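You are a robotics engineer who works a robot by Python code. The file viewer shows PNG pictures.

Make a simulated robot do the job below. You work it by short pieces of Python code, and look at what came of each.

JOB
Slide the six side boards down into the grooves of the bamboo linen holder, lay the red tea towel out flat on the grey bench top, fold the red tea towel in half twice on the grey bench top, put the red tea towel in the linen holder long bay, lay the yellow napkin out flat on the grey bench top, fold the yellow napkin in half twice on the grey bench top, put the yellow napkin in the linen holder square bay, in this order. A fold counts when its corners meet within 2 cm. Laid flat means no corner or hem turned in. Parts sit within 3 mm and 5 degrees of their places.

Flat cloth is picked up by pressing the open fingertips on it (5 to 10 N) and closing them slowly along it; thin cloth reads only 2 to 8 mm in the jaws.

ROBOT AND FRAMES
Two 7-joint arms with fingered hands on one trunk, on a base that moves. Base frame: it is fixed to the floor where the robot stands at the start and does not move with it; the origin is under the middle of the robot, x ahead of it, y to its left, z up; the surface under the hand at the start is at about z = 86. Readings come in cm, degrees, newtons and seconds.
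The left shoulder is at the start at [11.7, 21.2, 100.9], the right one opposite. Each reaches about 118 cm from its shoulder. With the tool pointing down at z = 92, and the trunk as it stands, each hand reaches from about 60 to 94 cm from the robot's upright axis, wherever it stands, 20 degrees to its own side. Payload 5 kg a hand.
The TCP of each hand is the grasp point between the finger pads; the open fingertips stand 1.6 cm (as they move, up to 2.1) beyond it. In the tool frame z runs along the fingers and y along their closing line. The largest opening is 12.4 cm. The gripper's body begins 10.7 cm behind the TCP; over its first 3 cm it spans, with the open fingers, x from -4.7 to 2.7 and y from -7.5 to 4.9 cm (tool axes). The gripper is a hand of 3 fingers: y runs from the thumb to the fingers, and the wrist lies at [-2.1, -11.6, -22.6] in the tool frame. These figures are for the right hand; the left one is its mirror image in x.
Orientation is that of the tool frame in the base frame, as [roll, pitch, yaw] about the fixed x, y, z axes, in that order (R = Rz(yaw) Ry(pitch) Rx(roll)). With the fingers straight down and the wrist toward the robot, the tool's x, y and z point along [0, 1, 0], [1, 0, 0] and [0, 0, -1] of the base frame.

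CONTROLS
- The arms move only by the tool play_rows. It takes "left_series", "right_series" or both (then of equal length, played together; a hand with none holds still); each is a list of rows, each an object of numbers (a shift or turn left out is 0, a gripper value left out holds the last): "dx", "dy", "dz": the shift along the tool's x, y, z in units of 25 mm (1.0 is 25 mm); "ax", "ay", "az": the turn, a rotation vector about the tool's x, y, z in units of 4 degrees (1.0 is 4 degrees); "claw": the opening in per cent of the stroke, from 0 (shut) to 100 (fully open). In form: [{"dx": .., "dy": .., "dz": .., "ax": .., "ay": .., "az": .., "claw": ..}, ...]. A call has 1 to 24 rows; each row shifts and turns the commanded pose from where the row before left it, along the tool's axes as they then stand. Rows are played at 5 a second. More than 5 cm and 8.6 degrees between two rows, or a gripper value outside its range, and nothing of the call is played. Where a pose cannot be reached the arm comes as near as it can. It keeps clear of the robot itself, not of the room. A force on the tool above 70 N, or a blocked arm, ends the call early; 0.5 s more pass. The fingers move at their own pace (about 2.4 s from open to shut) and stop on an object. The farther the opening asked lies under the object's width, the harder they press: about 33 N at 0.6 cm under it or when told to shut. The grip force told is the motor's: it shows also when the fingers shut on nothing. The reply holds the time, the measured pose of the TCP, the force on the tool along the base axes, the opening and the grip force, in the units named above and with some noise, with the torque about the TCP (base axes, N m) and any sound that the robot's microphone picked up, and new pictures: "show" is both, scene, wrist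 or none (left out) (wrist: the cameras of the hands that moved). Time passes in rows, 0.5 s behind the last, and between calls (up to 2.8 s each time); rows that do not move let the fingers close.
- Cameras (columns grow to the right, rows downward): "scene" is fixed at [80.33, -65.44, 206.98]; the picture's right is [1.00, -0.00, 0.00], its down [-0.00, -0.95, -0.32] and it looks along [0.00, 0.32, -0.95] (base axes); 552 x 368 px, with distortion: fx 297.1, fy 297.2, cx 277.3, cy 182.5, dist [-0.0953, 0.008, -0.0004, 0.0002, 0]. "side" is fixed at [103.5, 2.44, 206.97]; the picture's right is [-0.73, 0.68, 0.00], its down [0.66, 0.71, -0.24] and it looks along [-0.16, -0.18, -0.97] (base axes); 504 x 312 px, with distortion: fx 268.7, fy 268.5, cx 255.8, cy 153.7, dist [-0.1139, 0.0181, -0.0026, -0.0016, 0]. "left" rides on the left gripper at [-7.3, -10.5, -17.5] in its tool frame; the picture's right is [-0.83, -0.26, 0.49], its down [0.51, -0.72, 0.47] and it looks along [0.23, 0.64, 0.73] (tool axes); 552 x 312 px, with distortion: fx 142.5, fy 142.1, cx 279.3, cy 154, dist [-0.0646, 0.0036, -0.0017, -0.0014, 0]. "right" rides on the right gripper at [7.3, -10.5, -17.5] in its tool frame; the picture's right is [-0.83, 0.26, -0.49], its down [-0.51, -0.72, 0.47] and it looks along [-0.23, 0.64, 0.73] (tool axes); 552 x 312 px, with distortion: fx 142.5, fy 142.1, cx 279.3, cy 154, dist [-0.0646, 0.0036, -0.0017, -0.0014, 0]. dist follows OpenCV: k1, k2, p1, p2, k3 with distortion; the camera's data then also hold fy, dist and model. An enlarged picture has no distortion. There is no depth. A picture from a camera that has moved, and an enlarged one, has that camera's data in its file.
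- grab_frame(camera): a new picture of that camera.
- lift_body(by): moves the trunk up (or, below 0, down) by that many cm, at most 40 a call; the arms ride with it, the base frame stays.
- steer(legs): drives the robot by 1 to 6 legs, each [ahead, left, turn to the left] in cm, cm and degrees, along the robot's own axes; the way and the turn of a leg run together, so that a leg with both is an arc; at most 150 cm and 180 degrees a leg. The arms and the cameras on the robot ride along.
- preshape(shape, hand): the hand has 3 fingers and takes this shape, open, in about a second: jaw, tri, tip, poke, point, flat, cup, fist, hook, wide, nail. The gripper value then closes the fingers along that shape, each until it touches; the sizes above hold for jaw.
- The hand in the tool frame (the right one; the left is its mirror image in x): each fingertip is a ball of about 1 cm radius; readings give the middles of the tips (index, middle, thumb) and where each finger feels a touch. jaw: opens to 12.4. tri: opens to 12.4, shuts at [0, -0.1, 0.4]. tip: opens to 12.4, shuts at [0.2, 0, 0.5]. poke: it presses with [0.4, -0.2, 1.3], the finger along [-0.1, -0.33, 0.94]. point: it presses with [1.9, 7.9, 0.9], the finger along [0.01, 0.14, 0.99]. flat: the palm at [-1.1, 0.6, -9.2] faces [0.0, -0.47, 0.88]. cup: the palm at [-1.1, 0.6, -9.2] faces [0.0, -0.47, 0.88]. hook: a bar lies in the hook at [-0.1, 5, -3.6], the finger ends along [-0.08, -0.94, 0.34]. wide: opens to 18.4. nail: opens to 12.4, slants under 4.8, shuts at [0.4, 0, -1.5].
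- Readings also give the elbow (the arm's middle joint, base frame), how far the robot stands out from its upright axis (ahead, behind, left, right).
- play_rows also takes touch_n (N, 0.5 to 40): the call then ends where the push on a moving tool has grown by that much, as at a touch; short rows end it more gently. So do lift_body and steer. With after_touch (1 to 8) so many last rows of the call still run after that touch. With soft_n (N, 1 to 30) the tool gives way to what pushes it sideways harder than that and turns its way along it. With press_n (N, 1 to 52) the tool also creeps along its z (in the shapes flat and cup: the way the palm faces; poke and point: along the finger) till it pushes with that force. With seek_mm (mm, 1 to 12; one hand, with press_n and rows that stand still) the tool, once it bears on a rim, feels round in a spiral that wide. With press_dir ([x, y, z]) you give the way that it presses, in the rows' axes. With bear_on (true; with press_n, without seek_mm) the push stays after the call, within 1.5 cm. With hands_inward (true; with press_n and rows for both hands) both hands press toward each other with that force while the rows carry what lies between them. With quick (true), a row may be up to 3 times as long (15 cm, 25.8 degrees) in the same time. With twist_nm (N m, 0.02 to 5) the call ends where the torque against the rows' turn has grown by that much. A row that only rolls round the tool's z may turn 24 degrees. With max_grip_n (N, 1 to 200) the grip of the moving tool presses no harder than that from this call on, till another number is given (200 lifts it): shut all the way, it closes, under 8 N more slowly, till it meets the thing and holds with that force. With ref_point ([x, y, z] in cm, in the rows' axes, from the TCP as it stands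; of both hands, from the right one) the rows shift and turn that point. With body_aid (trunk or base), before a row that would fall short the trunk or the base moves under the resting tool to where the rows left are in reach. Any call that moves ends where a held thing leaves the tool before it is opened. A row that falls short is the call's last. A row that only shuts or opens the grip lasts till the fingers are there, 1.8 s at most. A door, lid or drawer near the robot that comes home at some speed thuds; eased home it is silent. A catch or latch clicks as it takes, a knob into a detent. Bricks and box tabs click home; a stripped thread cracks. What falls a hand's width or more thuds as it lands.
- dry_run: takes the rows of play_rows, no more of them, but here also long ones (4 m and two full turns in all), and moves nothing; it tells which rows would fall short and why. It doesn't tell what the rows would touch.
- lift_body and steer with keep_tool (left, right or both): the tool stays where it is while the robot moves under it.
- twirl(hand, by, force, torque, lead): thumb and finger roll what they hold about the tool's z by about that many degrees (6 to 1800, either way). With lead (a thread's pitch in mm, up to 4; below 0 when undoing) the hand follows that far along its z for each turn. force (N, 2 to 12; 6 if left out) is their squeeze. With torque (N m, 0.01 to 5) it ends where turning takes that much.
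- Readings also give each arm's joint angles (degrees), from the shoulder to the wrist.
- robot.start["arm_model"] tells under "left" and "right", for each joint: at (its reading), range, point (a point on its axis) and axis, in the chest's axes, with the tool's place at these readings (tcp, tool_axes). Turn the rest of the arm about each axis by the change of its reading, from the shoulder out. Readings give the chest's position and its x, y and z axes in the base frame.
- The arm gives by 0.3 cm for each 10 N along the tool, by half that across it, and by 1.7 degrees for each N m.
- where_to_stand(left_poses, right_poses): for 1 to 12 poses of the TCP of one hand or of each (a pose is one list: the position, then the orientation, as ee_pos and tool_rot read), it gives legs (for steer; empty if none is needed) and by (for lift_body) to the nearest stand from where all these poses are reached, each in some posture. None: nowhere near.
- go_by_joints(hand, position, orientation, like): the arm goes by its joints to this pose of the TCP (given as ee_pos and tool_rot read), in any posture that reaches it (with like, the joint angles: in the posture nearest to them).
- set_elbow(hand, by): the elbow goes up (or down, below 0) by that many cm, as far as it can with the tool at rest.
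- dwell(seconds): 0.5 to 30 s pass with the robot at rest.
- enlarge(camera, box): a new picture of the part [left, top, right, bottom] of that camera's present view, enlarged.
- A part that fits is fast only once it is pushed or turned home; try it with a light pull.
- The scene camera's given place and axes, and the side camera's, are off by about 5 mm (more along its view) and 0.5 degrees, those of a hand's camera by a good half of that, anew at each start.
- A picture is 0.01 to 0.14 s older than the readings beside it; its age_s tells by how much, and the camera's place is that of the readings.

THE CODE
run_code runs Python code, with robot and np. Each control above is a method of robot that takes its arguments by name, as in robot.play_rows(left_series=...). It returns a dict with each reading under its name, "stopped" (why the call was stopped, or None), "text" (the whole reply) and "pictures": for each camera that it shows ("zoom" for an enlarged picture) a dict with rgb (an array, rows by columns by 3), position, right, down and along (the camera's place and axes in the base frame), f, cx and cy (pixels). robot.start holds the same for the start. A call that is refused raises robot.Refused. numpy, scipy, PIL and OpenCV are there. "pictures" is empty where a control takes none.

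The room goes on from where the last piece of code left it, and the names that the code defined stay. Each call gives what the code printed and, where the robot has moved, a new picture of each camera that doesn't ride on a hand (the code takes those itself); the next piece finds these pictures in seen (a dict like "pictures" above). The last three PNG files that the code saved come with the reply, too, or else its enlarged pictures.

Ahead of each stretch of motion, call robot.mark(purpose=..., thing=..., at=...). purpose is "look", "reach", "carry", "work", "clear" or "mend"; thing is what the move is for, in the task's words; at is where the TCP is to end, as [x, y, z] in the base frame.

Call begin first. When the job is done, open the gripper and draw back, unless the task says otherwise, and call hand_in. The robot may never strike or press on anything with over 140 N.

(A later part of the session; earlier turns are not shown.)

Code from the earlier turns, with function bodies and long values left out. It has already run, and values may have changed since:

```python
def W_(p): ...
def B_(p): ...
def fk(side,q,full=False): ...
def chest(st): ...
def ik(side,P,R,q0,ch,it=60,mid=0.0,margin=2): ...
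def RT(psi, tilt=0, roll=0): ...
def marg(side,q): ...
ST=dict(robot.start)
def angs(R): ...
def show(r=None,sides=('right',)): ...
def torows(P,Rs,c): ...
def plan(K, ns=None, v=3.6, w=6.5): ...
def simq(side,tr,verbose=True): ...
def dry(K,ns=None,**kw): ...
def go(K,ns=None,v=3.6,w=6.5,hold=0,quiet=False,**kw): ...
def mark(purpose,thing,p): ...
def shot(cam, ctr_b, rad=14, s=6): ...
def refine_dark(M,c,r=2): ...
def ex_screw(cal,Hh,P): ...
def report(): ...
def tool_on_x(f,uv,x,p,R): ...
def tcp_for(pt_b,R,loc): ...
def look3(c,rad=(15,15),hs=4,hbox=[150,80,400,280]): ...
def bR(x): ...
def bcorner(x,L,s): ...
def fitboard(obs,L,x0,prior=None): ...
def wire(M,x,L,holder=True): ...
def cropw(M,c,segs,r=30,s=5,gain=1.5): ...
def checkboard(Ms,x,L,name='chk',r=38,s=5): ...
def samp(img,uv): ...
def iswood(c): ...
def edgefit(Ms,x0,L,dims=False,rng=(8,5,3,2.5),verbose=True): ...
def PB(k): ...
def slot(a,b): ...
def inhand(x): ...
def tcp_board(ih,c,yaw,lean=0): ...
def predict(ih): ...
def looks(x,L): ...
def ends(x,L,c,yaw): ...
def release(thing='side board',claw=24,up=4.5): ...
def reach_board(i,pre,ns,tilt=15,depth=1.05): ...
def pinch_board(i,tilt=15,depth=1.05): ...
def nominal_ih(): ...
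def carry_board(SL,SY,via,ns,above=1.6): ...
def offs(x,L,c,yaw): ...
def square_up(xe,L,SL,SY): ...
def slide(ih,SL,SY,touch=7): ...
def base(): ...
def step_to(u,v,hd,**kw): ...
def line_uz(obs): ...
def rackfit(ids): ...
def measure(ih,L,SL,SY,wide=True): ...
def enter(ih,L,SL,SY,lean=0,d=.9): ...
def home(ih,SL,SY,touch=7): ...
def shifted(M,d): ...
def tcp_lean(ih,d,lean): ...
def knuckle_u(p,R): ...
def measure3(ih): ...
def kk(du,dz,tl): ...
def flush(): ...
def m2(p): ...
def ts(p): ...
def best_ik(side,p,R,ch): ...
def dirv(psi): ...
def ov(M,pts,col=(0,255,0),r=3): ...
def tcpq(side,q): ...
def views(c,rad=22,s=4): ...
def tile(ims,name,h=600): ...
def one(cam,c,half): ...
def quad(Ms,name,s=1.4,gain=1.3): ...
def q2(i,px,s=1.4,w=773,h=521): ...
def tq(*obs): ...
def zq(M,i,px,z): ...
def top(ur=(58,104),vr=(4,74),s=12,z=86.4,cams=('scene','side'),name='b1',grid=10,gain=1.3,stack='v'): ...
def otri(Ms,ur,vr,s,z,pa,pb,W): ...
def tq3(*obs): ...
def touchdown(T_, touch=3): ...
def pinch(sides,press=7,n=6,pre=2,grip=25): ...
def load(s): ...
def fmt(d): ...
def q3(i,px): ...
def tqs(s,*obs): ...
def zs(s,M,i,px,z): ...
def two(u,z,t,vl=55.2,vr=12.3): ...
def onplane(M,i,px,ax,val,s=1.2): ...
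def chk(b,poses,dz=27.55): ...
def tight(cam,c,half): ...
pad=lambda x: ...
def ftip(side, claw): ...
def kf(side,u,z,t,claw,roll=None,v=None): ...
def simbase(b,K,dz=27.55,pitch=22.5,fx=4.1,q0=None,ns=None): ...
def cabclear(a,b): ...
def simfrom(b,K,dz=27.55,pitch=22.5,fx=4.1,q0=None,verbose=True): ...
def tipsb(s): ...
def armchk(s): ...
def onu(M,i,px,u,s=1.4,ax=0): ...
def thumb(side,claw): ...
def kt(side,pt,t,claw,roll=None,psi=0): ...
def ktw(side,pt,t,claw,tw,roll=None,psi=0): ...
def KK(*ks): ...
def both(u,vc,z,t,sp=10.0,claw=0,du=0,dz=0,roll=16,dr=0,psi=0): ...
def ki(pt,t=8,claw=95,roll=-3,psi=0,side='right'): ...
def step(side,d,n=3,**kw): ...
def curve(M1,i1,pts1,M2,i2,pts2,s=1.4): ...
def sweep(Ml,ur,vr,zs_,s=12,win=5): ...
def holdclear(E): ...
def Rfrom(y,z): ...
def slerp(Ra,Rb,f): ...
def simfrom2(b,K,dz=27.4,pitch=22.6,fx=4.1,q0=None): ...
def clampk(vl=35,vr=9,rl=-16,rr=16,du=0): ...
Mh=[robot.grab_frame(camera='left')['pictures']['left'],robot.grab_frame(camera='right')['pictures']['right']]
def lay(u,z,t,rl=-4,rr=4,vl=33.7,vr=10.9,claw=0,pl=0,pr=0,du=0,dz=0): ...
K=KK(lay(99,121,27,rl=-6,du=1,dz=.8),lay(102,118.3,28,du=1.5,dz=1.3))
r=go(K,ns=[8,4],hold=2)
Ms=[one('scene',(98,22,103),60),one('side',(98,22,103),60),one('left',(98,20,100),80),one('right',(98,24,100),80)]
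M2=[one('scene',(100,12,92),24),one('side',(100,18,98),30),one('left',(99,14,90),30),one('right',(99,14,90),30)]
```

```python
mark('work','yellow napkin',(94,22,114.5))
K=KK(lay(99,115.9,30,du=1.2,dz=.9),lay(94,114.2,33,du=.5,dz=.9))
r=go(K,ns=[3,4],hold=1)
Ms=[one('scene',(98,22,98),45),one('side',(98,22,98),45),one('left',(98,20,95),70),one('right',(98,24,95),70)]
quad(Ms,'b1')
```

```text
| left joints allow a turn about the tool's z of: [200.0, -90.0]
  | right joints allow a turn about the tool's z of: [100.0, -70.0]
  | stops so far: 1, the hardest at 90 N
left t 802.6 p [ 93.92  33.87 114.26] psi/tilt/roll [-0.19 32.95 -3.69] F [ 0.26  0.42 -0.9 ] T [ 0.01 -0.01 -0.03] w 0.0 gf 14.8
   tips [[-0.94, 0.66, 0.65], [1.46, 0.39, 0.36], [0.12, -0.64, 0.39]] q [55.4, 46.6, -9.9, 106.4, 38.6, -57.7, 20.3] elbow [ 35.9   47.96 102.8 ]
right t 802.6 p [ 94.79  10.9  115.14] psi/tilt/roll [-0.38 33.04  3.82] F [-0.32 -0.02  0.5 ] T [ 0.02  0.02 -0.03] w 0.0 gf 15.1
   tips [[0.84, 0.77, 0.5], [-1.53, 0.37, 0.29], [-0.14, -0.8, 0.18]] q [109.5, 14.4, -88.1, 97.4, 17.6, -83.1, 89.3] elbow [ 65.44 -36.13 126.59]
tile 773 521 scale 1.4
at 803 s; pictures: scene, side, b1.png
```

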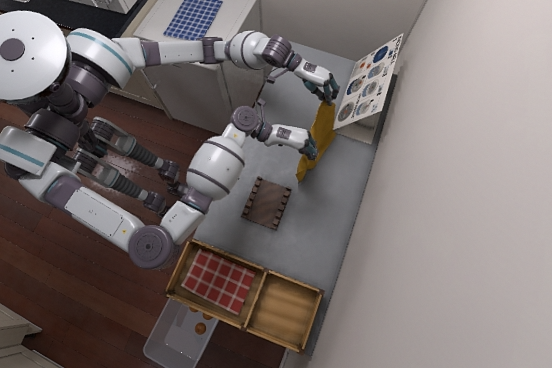

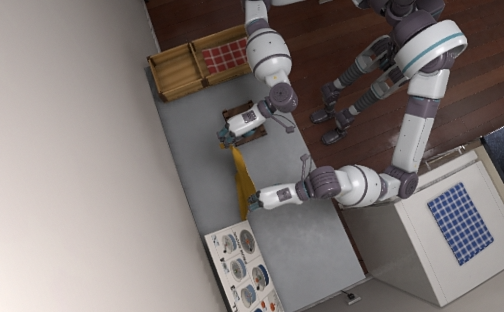

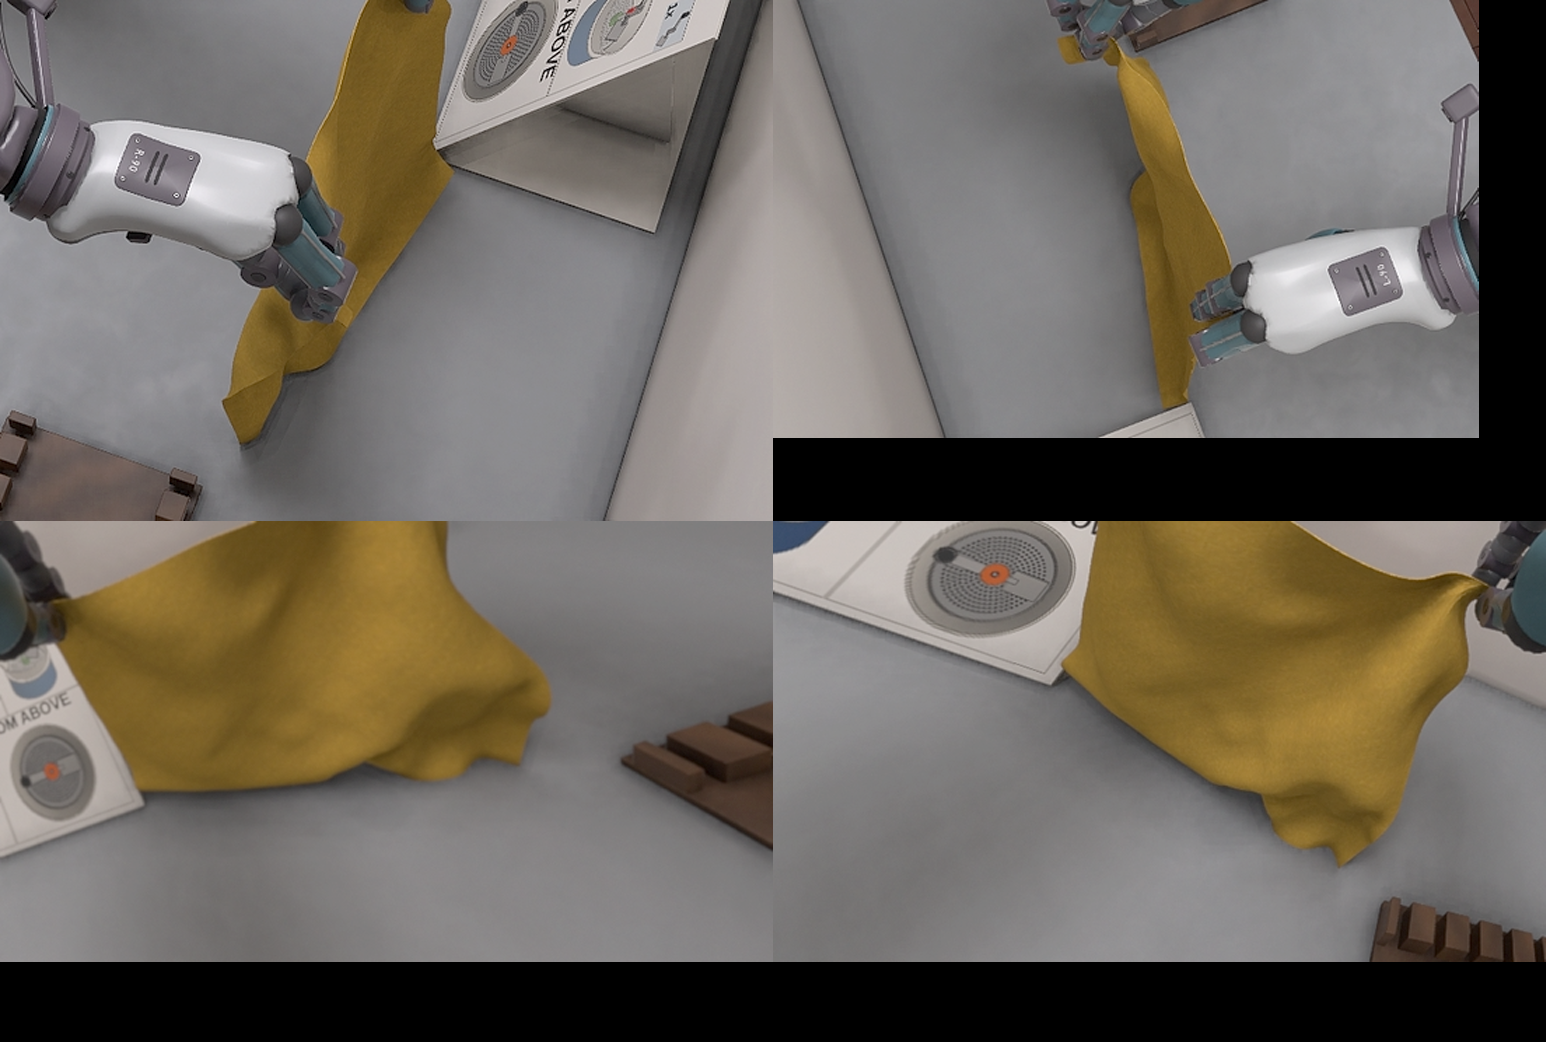

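```python
mark('work','yellow napkin',(84,22,114.5))
r=step_to(1.2,-8.6,1.8)
show(r,('left','right'))
Ms=[one('scene',(92,22,95),45),one('side',(92,22,95),45),one('left',(92,20,93),70),one('right',(92,24,93),70)]
quad(Ms,'b1')
```

```text
leg [-10.    0.3  -0. ] base [ 1.13 -8.56  2.  ]
  | stops so far: 1, the hardest at 90 N
left t 804.8 p [ 83.9   33.86 114.16] psi/tilt/roll [ 0.   32.85 -3.69] F [-0.11  0.28  0.2 ] T [0.01 0.01 0.01] w 0.0 gf 15.5
   tips [[-0.94, 0.66, 0.65], [1.46, 0.39, 0.36], [0.12, -0.64, 0.39]] q [55.4, 46.6, -9.9, 106.4, 38.6, -57.7, 20.3] elbow [ 26.29  48.02 102.76]
right t 804.8 p [ 84.8   10.92 114.97] psi/tilt/roll [-0.31 32.95  3.69] F [ 0.17  0.39 -0.5 ] T [-0.01  0.03  0.02] w 0.0 gf 14.4
   tips [[0.84, 0.77, 0.5], [-1.53, 0.37, 0.29], [-0.14, -0.8, 0.18]] q [109.5, 14.4, -88.1, 97.4, 17.6, -83.1, 89.3] elbow [ 55.38 -36.23 126.42]
tile 773 521 scale 1.4
at 805 s; pictures: scene, side, b1.png
```

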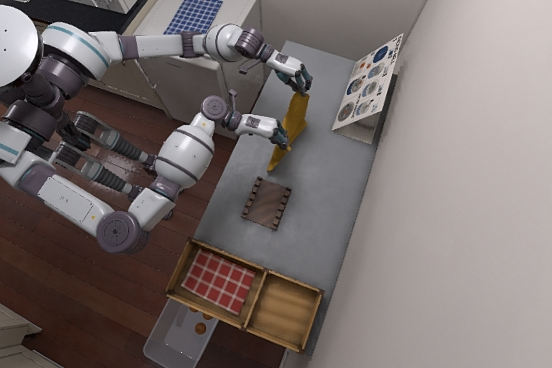

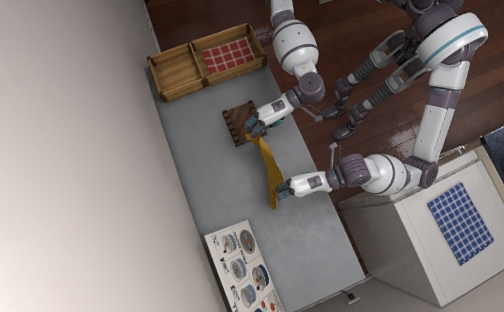

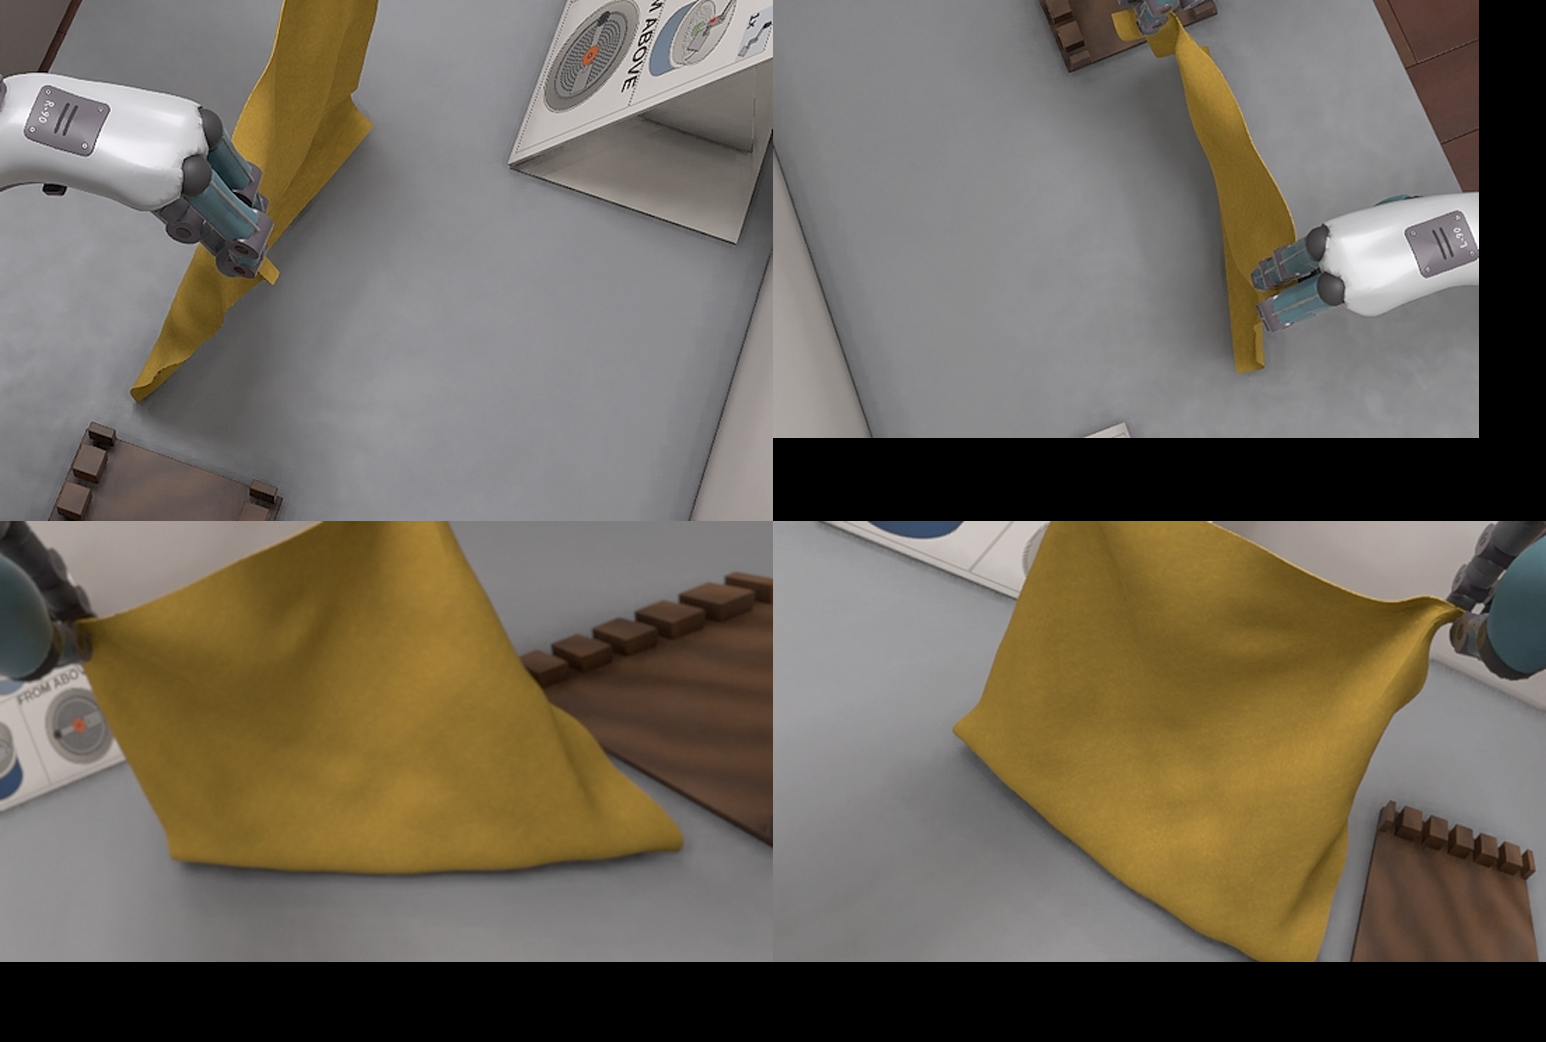

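```python
print(zs(1.4,Ms[0],0,(372,124),86.6),zs(1.4,Ms[0],0,(135,402),86.6))
def lay2(ul,ur,z,t,vc=22.3,sp=22.9,dz=0,rl=-4,rr=4,claw=0,dpr=0):
    du=ur-ul; dv=np.sqrt(sp**2-du**2-dz**2); ps=np.degrees(np.arctan2(du,dv))
    return {'left':(np.array([ul,vc+dv/2,z],float),RT(ps*.7,t,rl),claw),'right':(np.array([ur,vc-dv/2,z+dz],float),RT(ps*.7+dpr,t,rr),claw)}
K=KK(lay2(84.5,86,117.3,33,dz=.8),lay2(95,100,117.5,34,dz=.8,vc=21.5))
dry(K,ns=[3,7])
```

```text
[87.35 37.45 86.6 ] [78.33  8.12 86.6 ]
ns [3 7]
left sim: max err 0.00 min margin 37 elbow zmin 103 end q [ 71.  38. -20.  92.  25. -59.  26.] elbow [ 36.42  42.29 105.75]
right sim: max err 0.00 min margin 32 elbow zmin 124 end q [106.  12. -77.  74.  20. -57.  69.] elbow [ 55.49 -33.89 124.  ]
every row is in reach
left fingertips at the last pose, as now bent (base frame): [[100.9, -5.1, 117.5], [101.2, -2.6, 117.4], [99.9, -3.8, 116.9]]
right fingertips at the last pose, as now bent (base frame): [[97.7, -25.6, 118.4], [97.0, -27.9, 118.2], [96.2, -26.4, 117.7]]
at 808 s; pictures: scene, side
```

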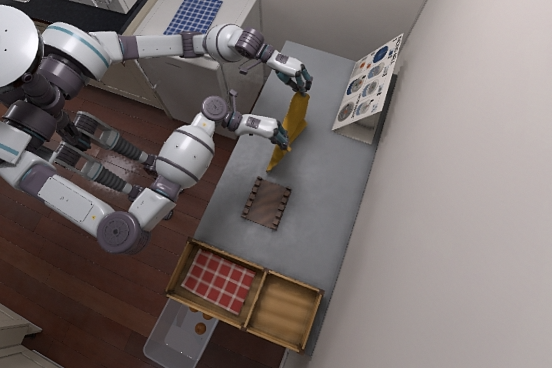

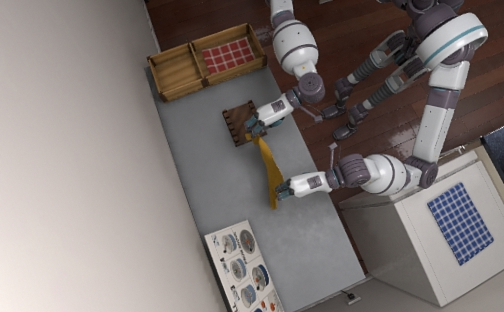

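```python
K=KK(lay2(84.3,85.8,117.4,33,dz=.8),lay2(94.5,101.5,117.4,34,dz=.8,vc=21.3))
mark('mend','yellow napkin',(98,21.3,117.8))
r=go(K,ns=[3,7],hold=2)
Ms=[one('scene',(97,22,97),45),one('side',(97,22,97),45),one('left',(97,20,95),70),one('right',(97,24,95),70)]
quad(Ms,'b1')
```

```text
| left joints allow a turn about the tool's z of: [200.0, -100.0]
  | right joints allow a turn about the tool's z of: [100.0, -30.0]
  | stops so far: 1, the hardest at 90 N
left t 810.7 p [ 94.36  32.1  117.47] psi/tilt/roll [12.34 34.14 -3.99] F [-0.37 -0.14  0.2 ] T [-0.02 -0.02 -0.03] w 0.0 gf 14.7
   tips [[-0.94, 0.66, 0.65], [1.46, 0.39, 0.36], [0.12, -0.64, 0.39]] q [69.5, 34.6, -17.4, 93.6, 18.5, -62.6, 27.9] elbow [ 36.85  40.2  103.93]
right t 810.7 p [101.    10.54 118.35] psi/tilt/roll [12.32 34.13  4.23] F [0.26 0.42 0.1 ] T [ 0.01 -0.02  0.01] w 0.0 gf 15.2
   tips [[0.84, 0.77, 0.5], [-1.53, 0.37, 0.29], [-0.18, -0.72, 0.23]] q [111.2, 12.4, -86.0, 70.9, 25.9, -49.0, 71.9] elbow [ 55.36 -34.71 127.91]
tile 773 521 scale 1.4
at 811 s; pictures: scene, side, b1.png
```

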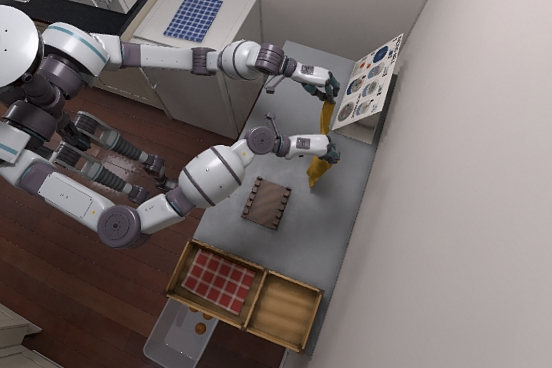

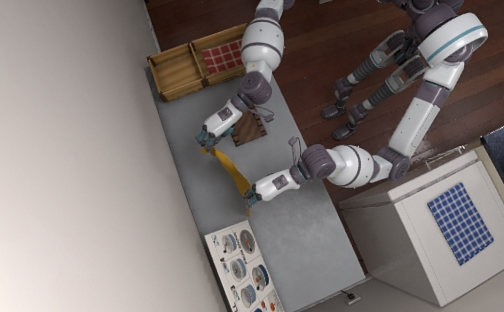

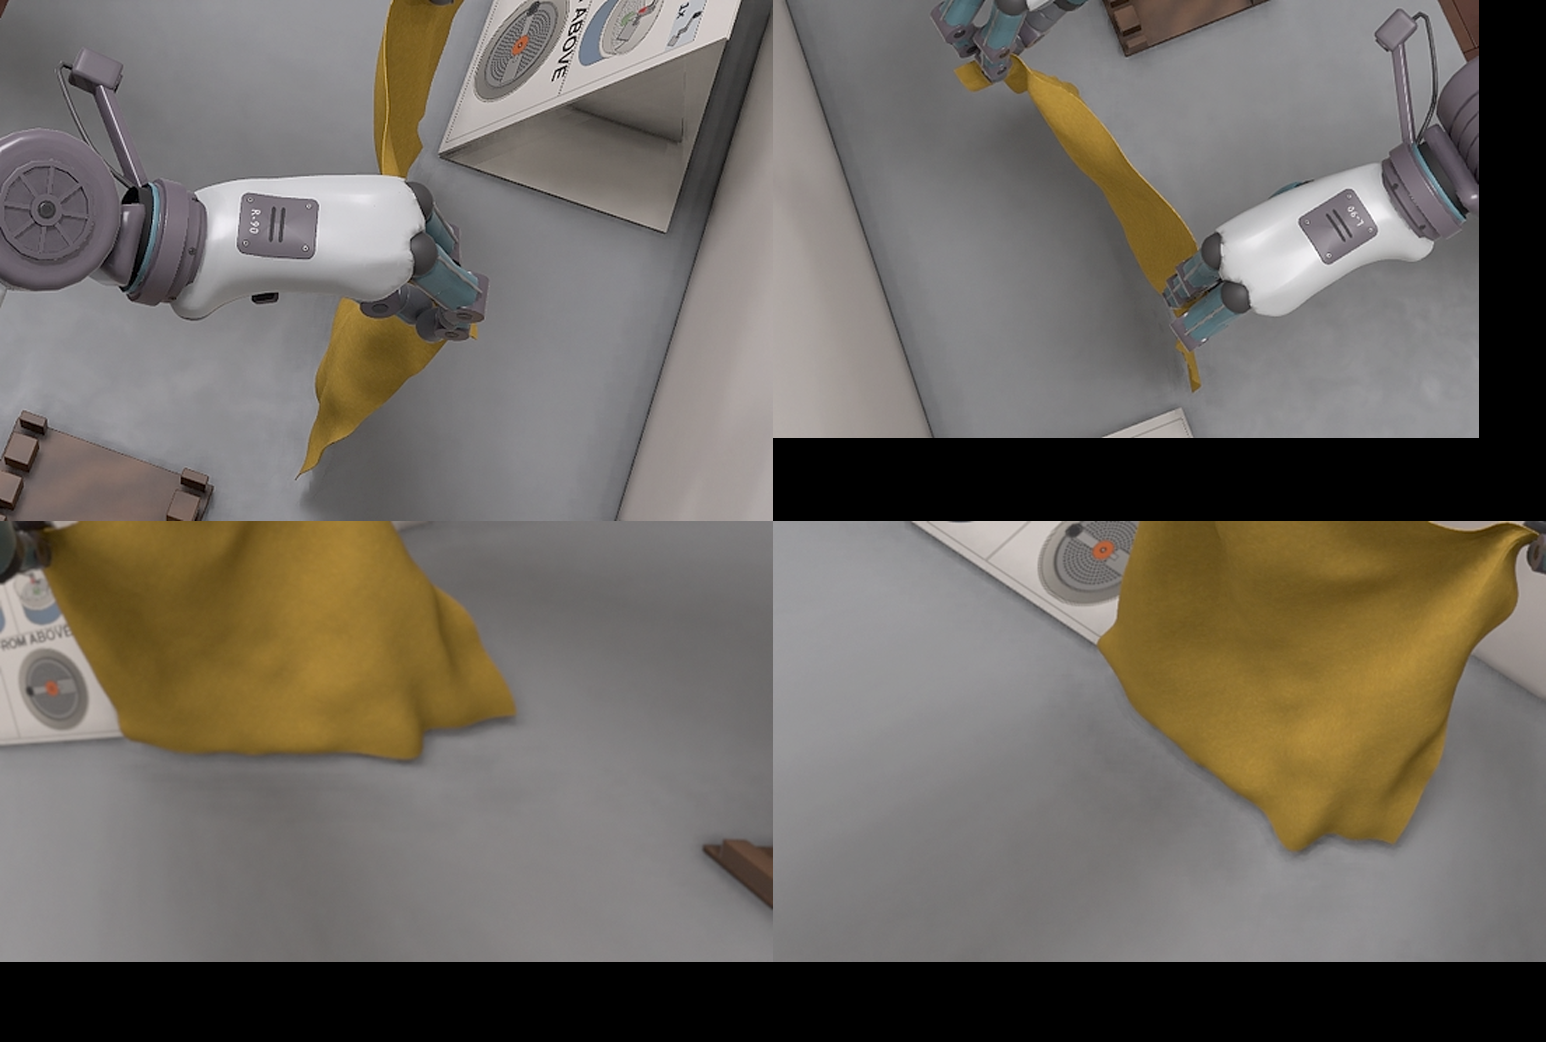

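```python
print('LL',tqs(1.4,(Ms[0],0,(422,152)),(Ms[1],1,(1197,390))), tqs(1.4,(Ms[2],2,(123,735)),(Ms[3],3,(1099,645)),(Ms[1],1,(1197,390))))
print('LR',tqs(1.4,(Ms[0],0,(296,479)),(Ms[2],2,(515,714)),(Ms[3],3,(1396,843))))
print('wave',tqs(1.4,(Ms[2],2,(415,759)),(Ms[3],3,(1298,851))))
curve(Ms[2],2,[(180,752),(260,754),(340,752),(440,729)],Ms[3],3,[(1099,645),(1135,705),(1200,765),(1262,806),(1298,851),(1330,834),(1396,843)])
```

```text
LL (array([97.2 , 37.08, 87.51]), array([0.34, 0.34])) (array([96.89, 37.13, 90.96]), array([0.2 , 0.25, 0.06]))
LR (array([97.54,  7.28, 88.94]), array([0.42, 0.22, 0.56]))
wave (array([96.12, 14.1 , 85.97]), array([0.09, 0.09]))
(180, 752) [97.87 32.99 85.  ] 0.001
(260, 754) [96.77 25.1  86.26] 0.031
(340, 752) [97.04 18.73 85.55] 0.017
(440, 729) [95.28 12.7  91.62] 0.008
at 811 s; pictures: none, as the robot has not moved
```

```python
mark('work','yellow napkin',(92.5,21.6,114))
K=KK(lay2(93.3,100,115.9,34,dz=.8,vc=21.4),lay2(89.5,95.5,113.6,36,dz=.8,vc=21.6))
r=go(K,ns=[2,4],hold=1)
Ms=[one('scene',(94,22,95),42),one('side',(94,22,95),42),one('left',(94,20,92),60),one('right',(94,24,92),60)]
quad(Ms,'b1')
```

```text
| left joints allow a turn about the tool's z of: [210.0, -100.0]
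  | right joints allow a turn about the tool's z of: [140.0, -50.0]
  | stops so far: 1, the hardest at 90 N
left t 812.8 p [ 89.57  32.68 113.53] psi/tilt/roll [10.95 35.73 -4.19] F [-0.08 -0.35 -0.2 ] T [ 0.04 -0.01  0.03] w 0.0 gf 14.6
   tips [[-0.94, 0.66, 0.65], [1.46, 0.39, 0.36], [0.12, -0.64, 0.39]] q [60.0, 38.1, -13.9, 101.6, 19.1, -59.4, 29.6] elbow [ 31.12  42.48 100.93]
right t 812.8 p [ 95.76  10.43 114.31] psi/tilt/roll [11.02 35.73  4.07] F [-0.07  0.19 -1.6 ] T [0.02 0.02 0.  ] w 0.0 gf 14.4
   tips [[0.84, 0.77, 0.5], [-1.53, 0.37, 0.29], [-0.18, -0.72, 0.23]] q [107.8, 15.7, -87.1, 82.4, 16.8, -56.5, 80.4] elbow [ 55.19 -37.52 125.3 ]
tile 773 521 scale 1.4
at 813 s; pictures: scene, side, b1.png
```

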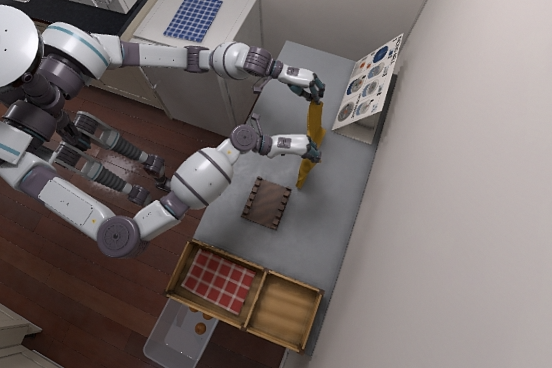

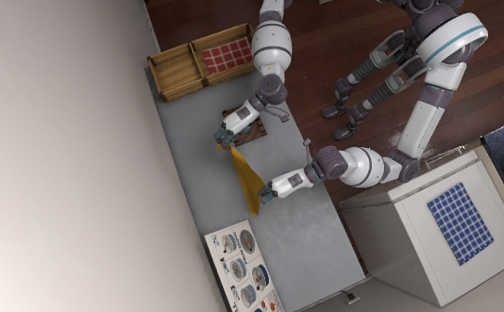

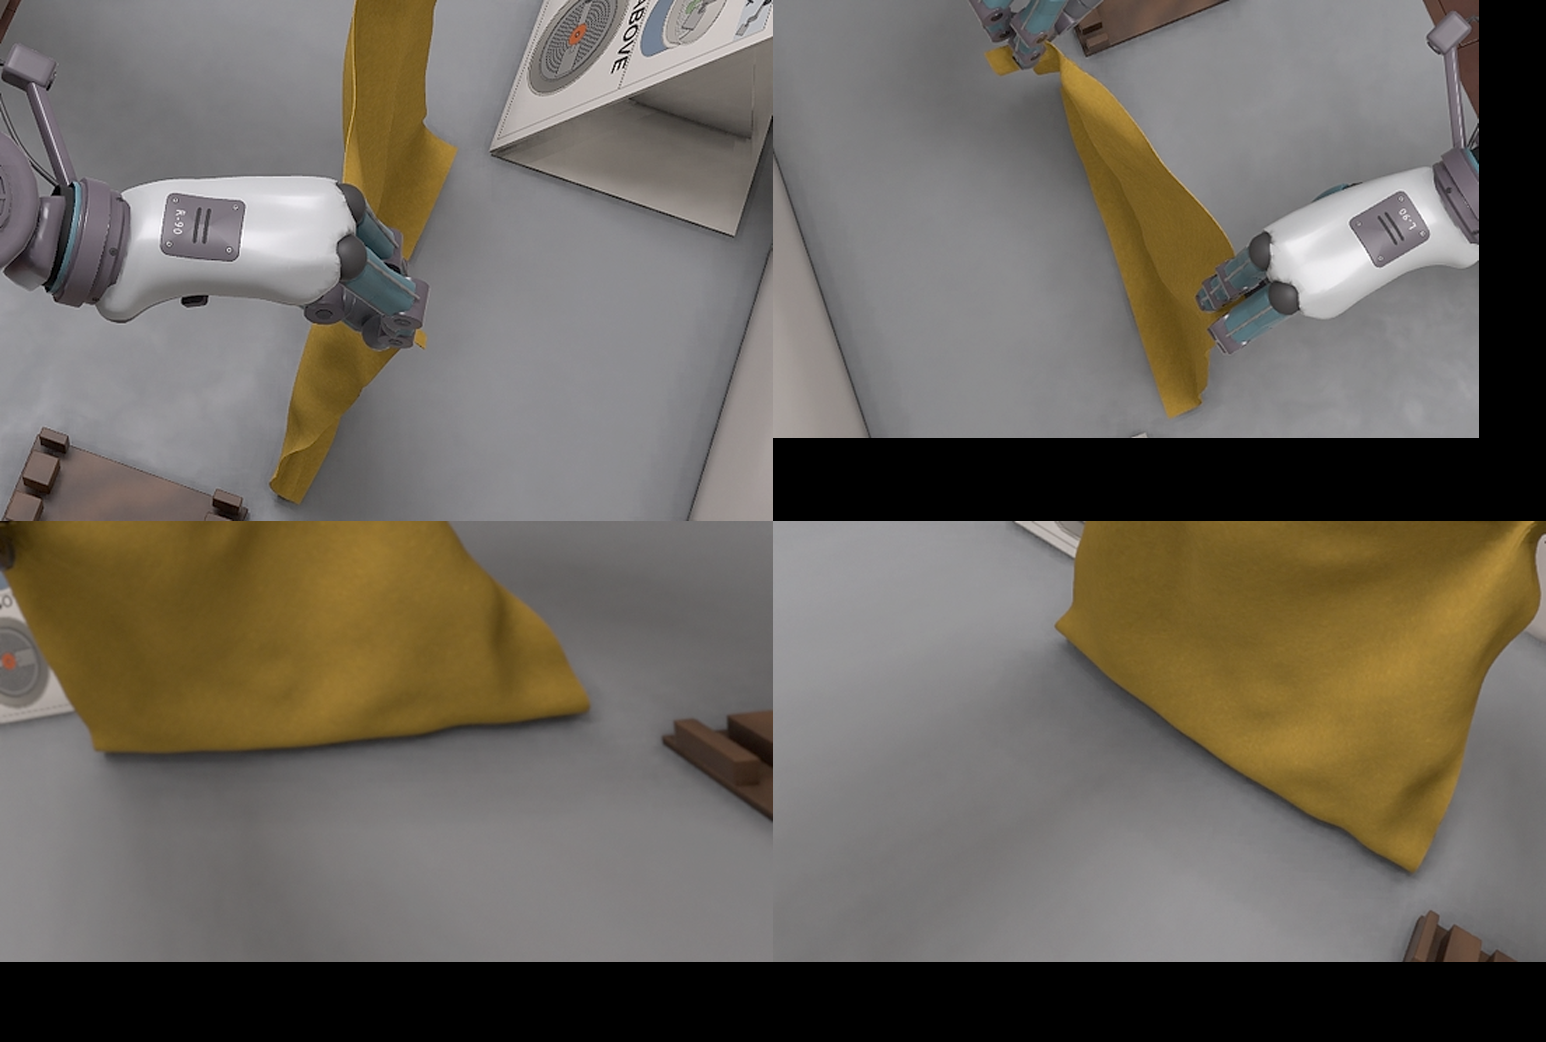

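```python
print(zs(1.4,Ms[0],0,(457,150),86.6),zs(1.4,Ms[0],0,(299,503),86.6),zs(1.4,Ms[1],1,(1169,416),86.6))
mark('work','yellow napkin',(73,22.6,97.5))
K=KK(lay2(82.5,86,106,41,dz=.6,vc=22.2),lay2(73.3,73.6,97.3,47,dz=.3,vc=22.7))
dry(K,ns=[5,6])
r=go(K,ns=[5,6],hold=1); armchk('left'); armchk('right')
Ms=[one('scene',(82,22,90),45),one('side',(82,22,90),45),one('left',(82,20,90),75),one('right',(82,24,90),75)]
quad(Ms,'b1')
```

```text
[96.49 37.15 86.6 ] [94.77  6.68 86.6 ] [96.41 37.41 86.6 ]
ns [5 6]
left sim: max err 0.00 min margin 29 elbow zmin 95 end q [ 19.  44.   1. 115.  16. -25.  32.] elbow [ 6.58 46.22 94.7 ]
right sim: max err 0.00 min margin 29 elbow zmin 100 end q [ 74.  14. -81. 107. -30. -86.  84.] elbow [ 45.29 -36.56  99.82]
every row is in reach
left fingertips at the last pose, as now bent (base frame): [[81.1, 4.1, 97.5], [81.8, 6.6, 97.3], [80.5, 5.5, 96.6]]
right fingertips at the last pose, as now bent (base frame): [[73.8, -15.4, 97.8], [72.8, -17.6, 97.6], [72.4, -16.0, 96.9]]
  | left joints allow a turn about the tool's z of: [40.0, -70.0]
  | right joints allow a turn about the tool's z of: [100.0, -120.0]
  | stops so far: 1, the hardest at 90 N
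left t 816.4 p [73.33 34.3  97.36] psi/tilt/roll [ 0.1  47.14 -3.82] F [0.43 0.27 0.3 ] T [ 0.01 -0.01 -0.03] w 0.0 gf 14.6
   tips [[-0.92, 0.58, 0.58], [1.46, 0.39, 0.36], [0.12, -0.64, 0.39]] q [19.1, 44.3, 1.6, 115.1, 17.2, -24.3, 30.9] elbow [ 6.59 46.36 94.65]
right t 816.4 p [73.46 11.39 97.57] psi/tilt/roll [ 0.69 47.24  3.68] F [0.16 0.7  0.3 ] T [-0.03 -0.    0.03] w 0.0 gf 15.1
   tips [[0.84, 0.77, 0.5], [-1.53, 0.37, 0.29], [-0.18, -0.72, 0.23]] q [90.5, 14.3, -98.5, 106.5, -18.3, -93.1, 99.5] elbow [ 51.62 -36.2  111.01]
left elbow [ 6.7 46.3 94.6] wrist [ 49.1  37.9 104.1] cab 9.4
right elbow [ 51.8 -36.3 110.8] wrist [ 49.4   7.4 104.2] cab 49.5
tile 773 521 scale 1.4
at 817 s; pictures: scene, side, b1.png
```

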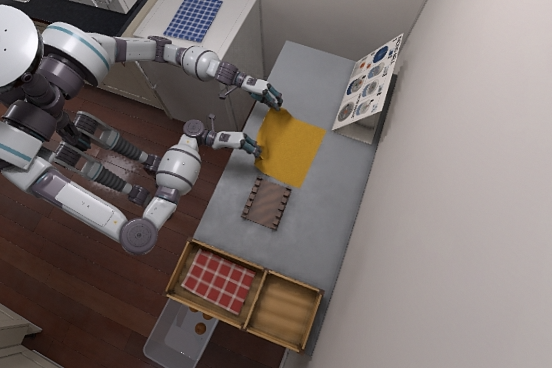

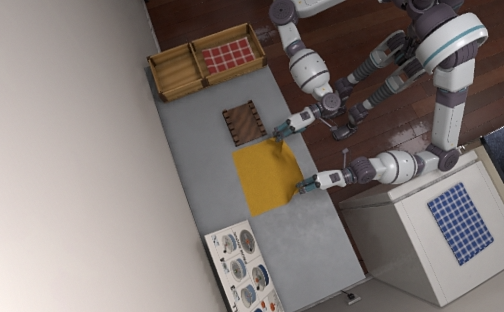

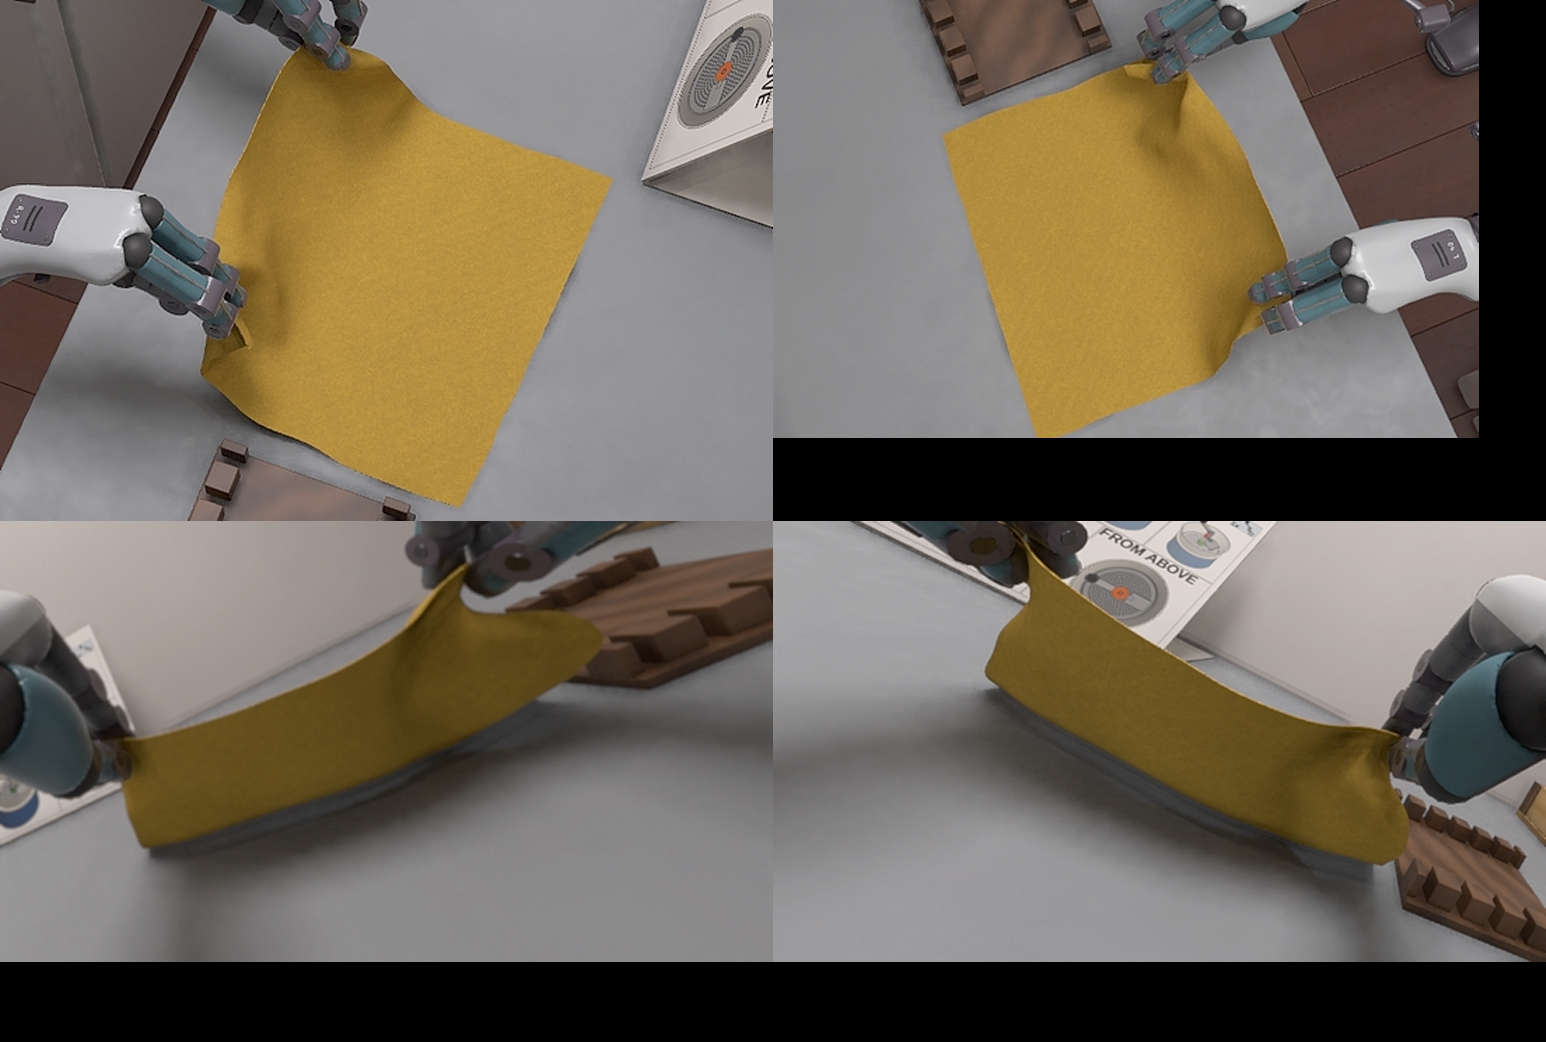

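```python
print(zs(1.4,Ms[0],0,(612,179),86.6),zs(1.4,Ms[0],0,(460,508),86.6),zs(1.4,Ms[1],1,(943,135),86.6))
M2=[one('scene',(74,10,96),16),one('side',(74,10,96),15),tight('left',(74,10,95),30),tight('right',(74,10,95),30)]
quad(M2,'b1',gain=1.6)
```

```text
[96.54 37.22 86.6 ] [94.5  6.7 86.6] [94.4   7.04 86.6 ]
tile 773 521 scale 1.4
at 820 s; pictures: b1.png
```

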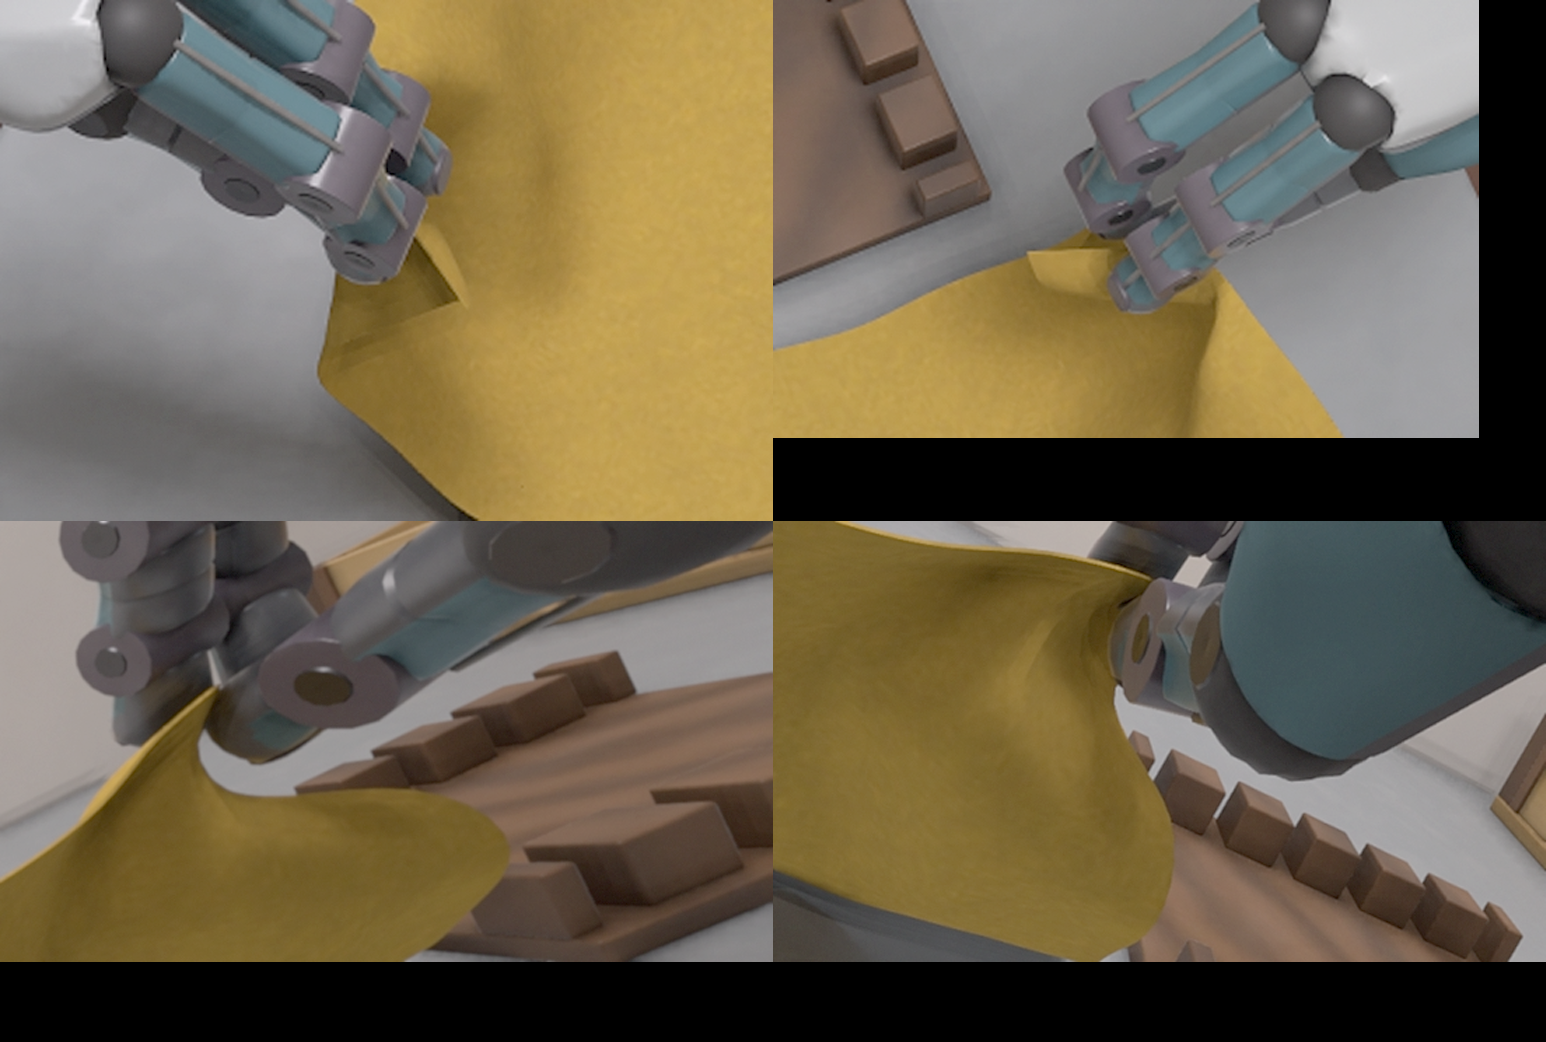

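```python
def simK(K,ns=None):
    tr,rows,ns=plan(K,ns); ch=chest(ST)
    for s in K:
        q=np.array(ST[s+'_joint angles'],float); out=[]
        for p,R in zip(tr[s][0],tr[s][1]):
            q,e=ik(s,W_(p),R,q,ch,mid=.05,it=20); pts=fk(s,q,True)[2]; E,Wr=[B_(ch[1]@pts[i]+ch[0]) for i in (3,5)]
            out.append((e,marg(s,q).min(),cabclear(E,Wr),holdclear(E)))
        out=np.array(out); print(s,ns,'err %.2f marg %.0f cab %.1f hold %.0f'%(out[:,0].max(),out[:,1].min(),out[:,2].min(),out[:,3].min()),q.round(0),E.round(0))
for rl in (-4,0,4,8):
    K={'left':[kt('left',(67,34.4,91),50,0,rl),kt('left',(62.9,34.4,88.2),53,0,rl),kt('left',(58,34.4,88.4),53,25,rl)],
       'right':[kt('right',(67,11.3,91),50,0,4),kt('right',(62.6,11.3,88.2),53,0,4),kt('right',(58,11.3,88.4),53,20,4)]}
    print(rl); simK(K)
```

```text
-4
left [3 3 2] err 0.00 marg 22 cab 9.2 hold 55 [ -6.  35.  14. 122.  11.  -7.  29.] [-10.  41.  93.]
right [3 3 2] err 0.00 marg 23 cab 44.2 hold 16 [ 51.  13. -80. 113. -57. -86.  79.] [ 32. -36.  88.]
0
left [3 3 2] err 0.00 marg 20 cab 9.1 hold 55 [ -5.  32.  14. 124.   6. -10.  28.] [-10.  38.  91.]
right [3 3 2] err 0.00 marg 23 cab 44.2 hold 16 [ 51.  13. -80. 113. -57. -86.  79.] [ 32. -36.  88.]
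4
left [3 3 2] err 0.00 marg 19 cab 9.2 hold 55 [ -4.  28.  14. 125.   1. -13.  27.] [-10.  35.  90.]
right [3 3 2] err 0.00 marg 23 cab 44.2 hold 16 [ 51.  13. -80. 113. -57. -86.  79.] [ 32. -36.  88.]
8
left [3 3 2] err 0.00 marg 18 cab 9.3 hold 55 [ -3.  24.  14. 126.  -4. -15.  27.] [-10.  33.  88.]
right [3 3 2] err 0.00 marg 23 cab 44.2 hold 16 [ 51.  13. -80. 113. -57. -86.  79.] [ 32. -36.  88.]
at 820 s; pictures: none, as the robot has not moved
```

```python
mark('work','yellow napkin',(63.3,22.8,88.9))
K={'left':[kt('left',(67,34.4,91),50,0,-2),kt('left',(62.7,34.4,88.2),53,0,0)],
   'right':[kt('right',(67,11.2,91),50,0,4),kt('right',(62.4,11.2,88.2),53,0,4)]}
r=go(K,ns=[4,4],hold=1); armchk('left'); armchk('right')
Ms=[one('scene',(76,22,88),45),one('side',(76,22,88),45),one('left',(70,20,88),75),one('right',(70,24,88),75)]
quad(Ms,'b1')
```

```text
| left joints allow a turn about the tool's z of: [250.0, -60.0]
  | right joints allow a turn about the tool's z of: [130.0, -150.0]
  | stops so far: 1, the hardest at 90 N
left t 822.1 p [62.94 34.24 89.34] psi/tilt/roll [ 0.13 53.   -0.17] F [ 0.33 -0.3   0.4 ] T [ 0.05 -0.01 -0.01] w 0.0 gf 14.3
   tips [[-0.92, 0.58, 0.58], [1.46, 0.39, 0.36], [0.11, -0.85, 0.34]] q [1.3, 31.2, 10.8, 119.1, 6.7, -10.0, 26.3] elbow [-6.28 37.63 89.81]
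right t 822.1 p [63.09 11.39 89.33] psi/tilt/roll [-0.32 53.03  4.16] F [ 0.66 -0.6   0.  ] T [-0.03 -0.    0.  ] w 0.0 gf 15.3
   tips [[0.84, 0.77, 0.5], [-1.5, 0.36, 0.23], [-0.18, -0.72, 0.23]] q [77.2, 12.8, -103.0, 108.5, -38.4, -101.2, 99.1] elbow [ 46.28 -35.29 100.7 ]
left elbow [-6.1 37.6 89.8] wrist [38.  36.2 93.7] cab 11.5
right elbow [ 46.2 -35.4 100.8] wrist [38.2  7.5 93.5] cab 44.2
tile 773 521 scale 1.4
at 822 s; pictures: scene, side, b1.png
```

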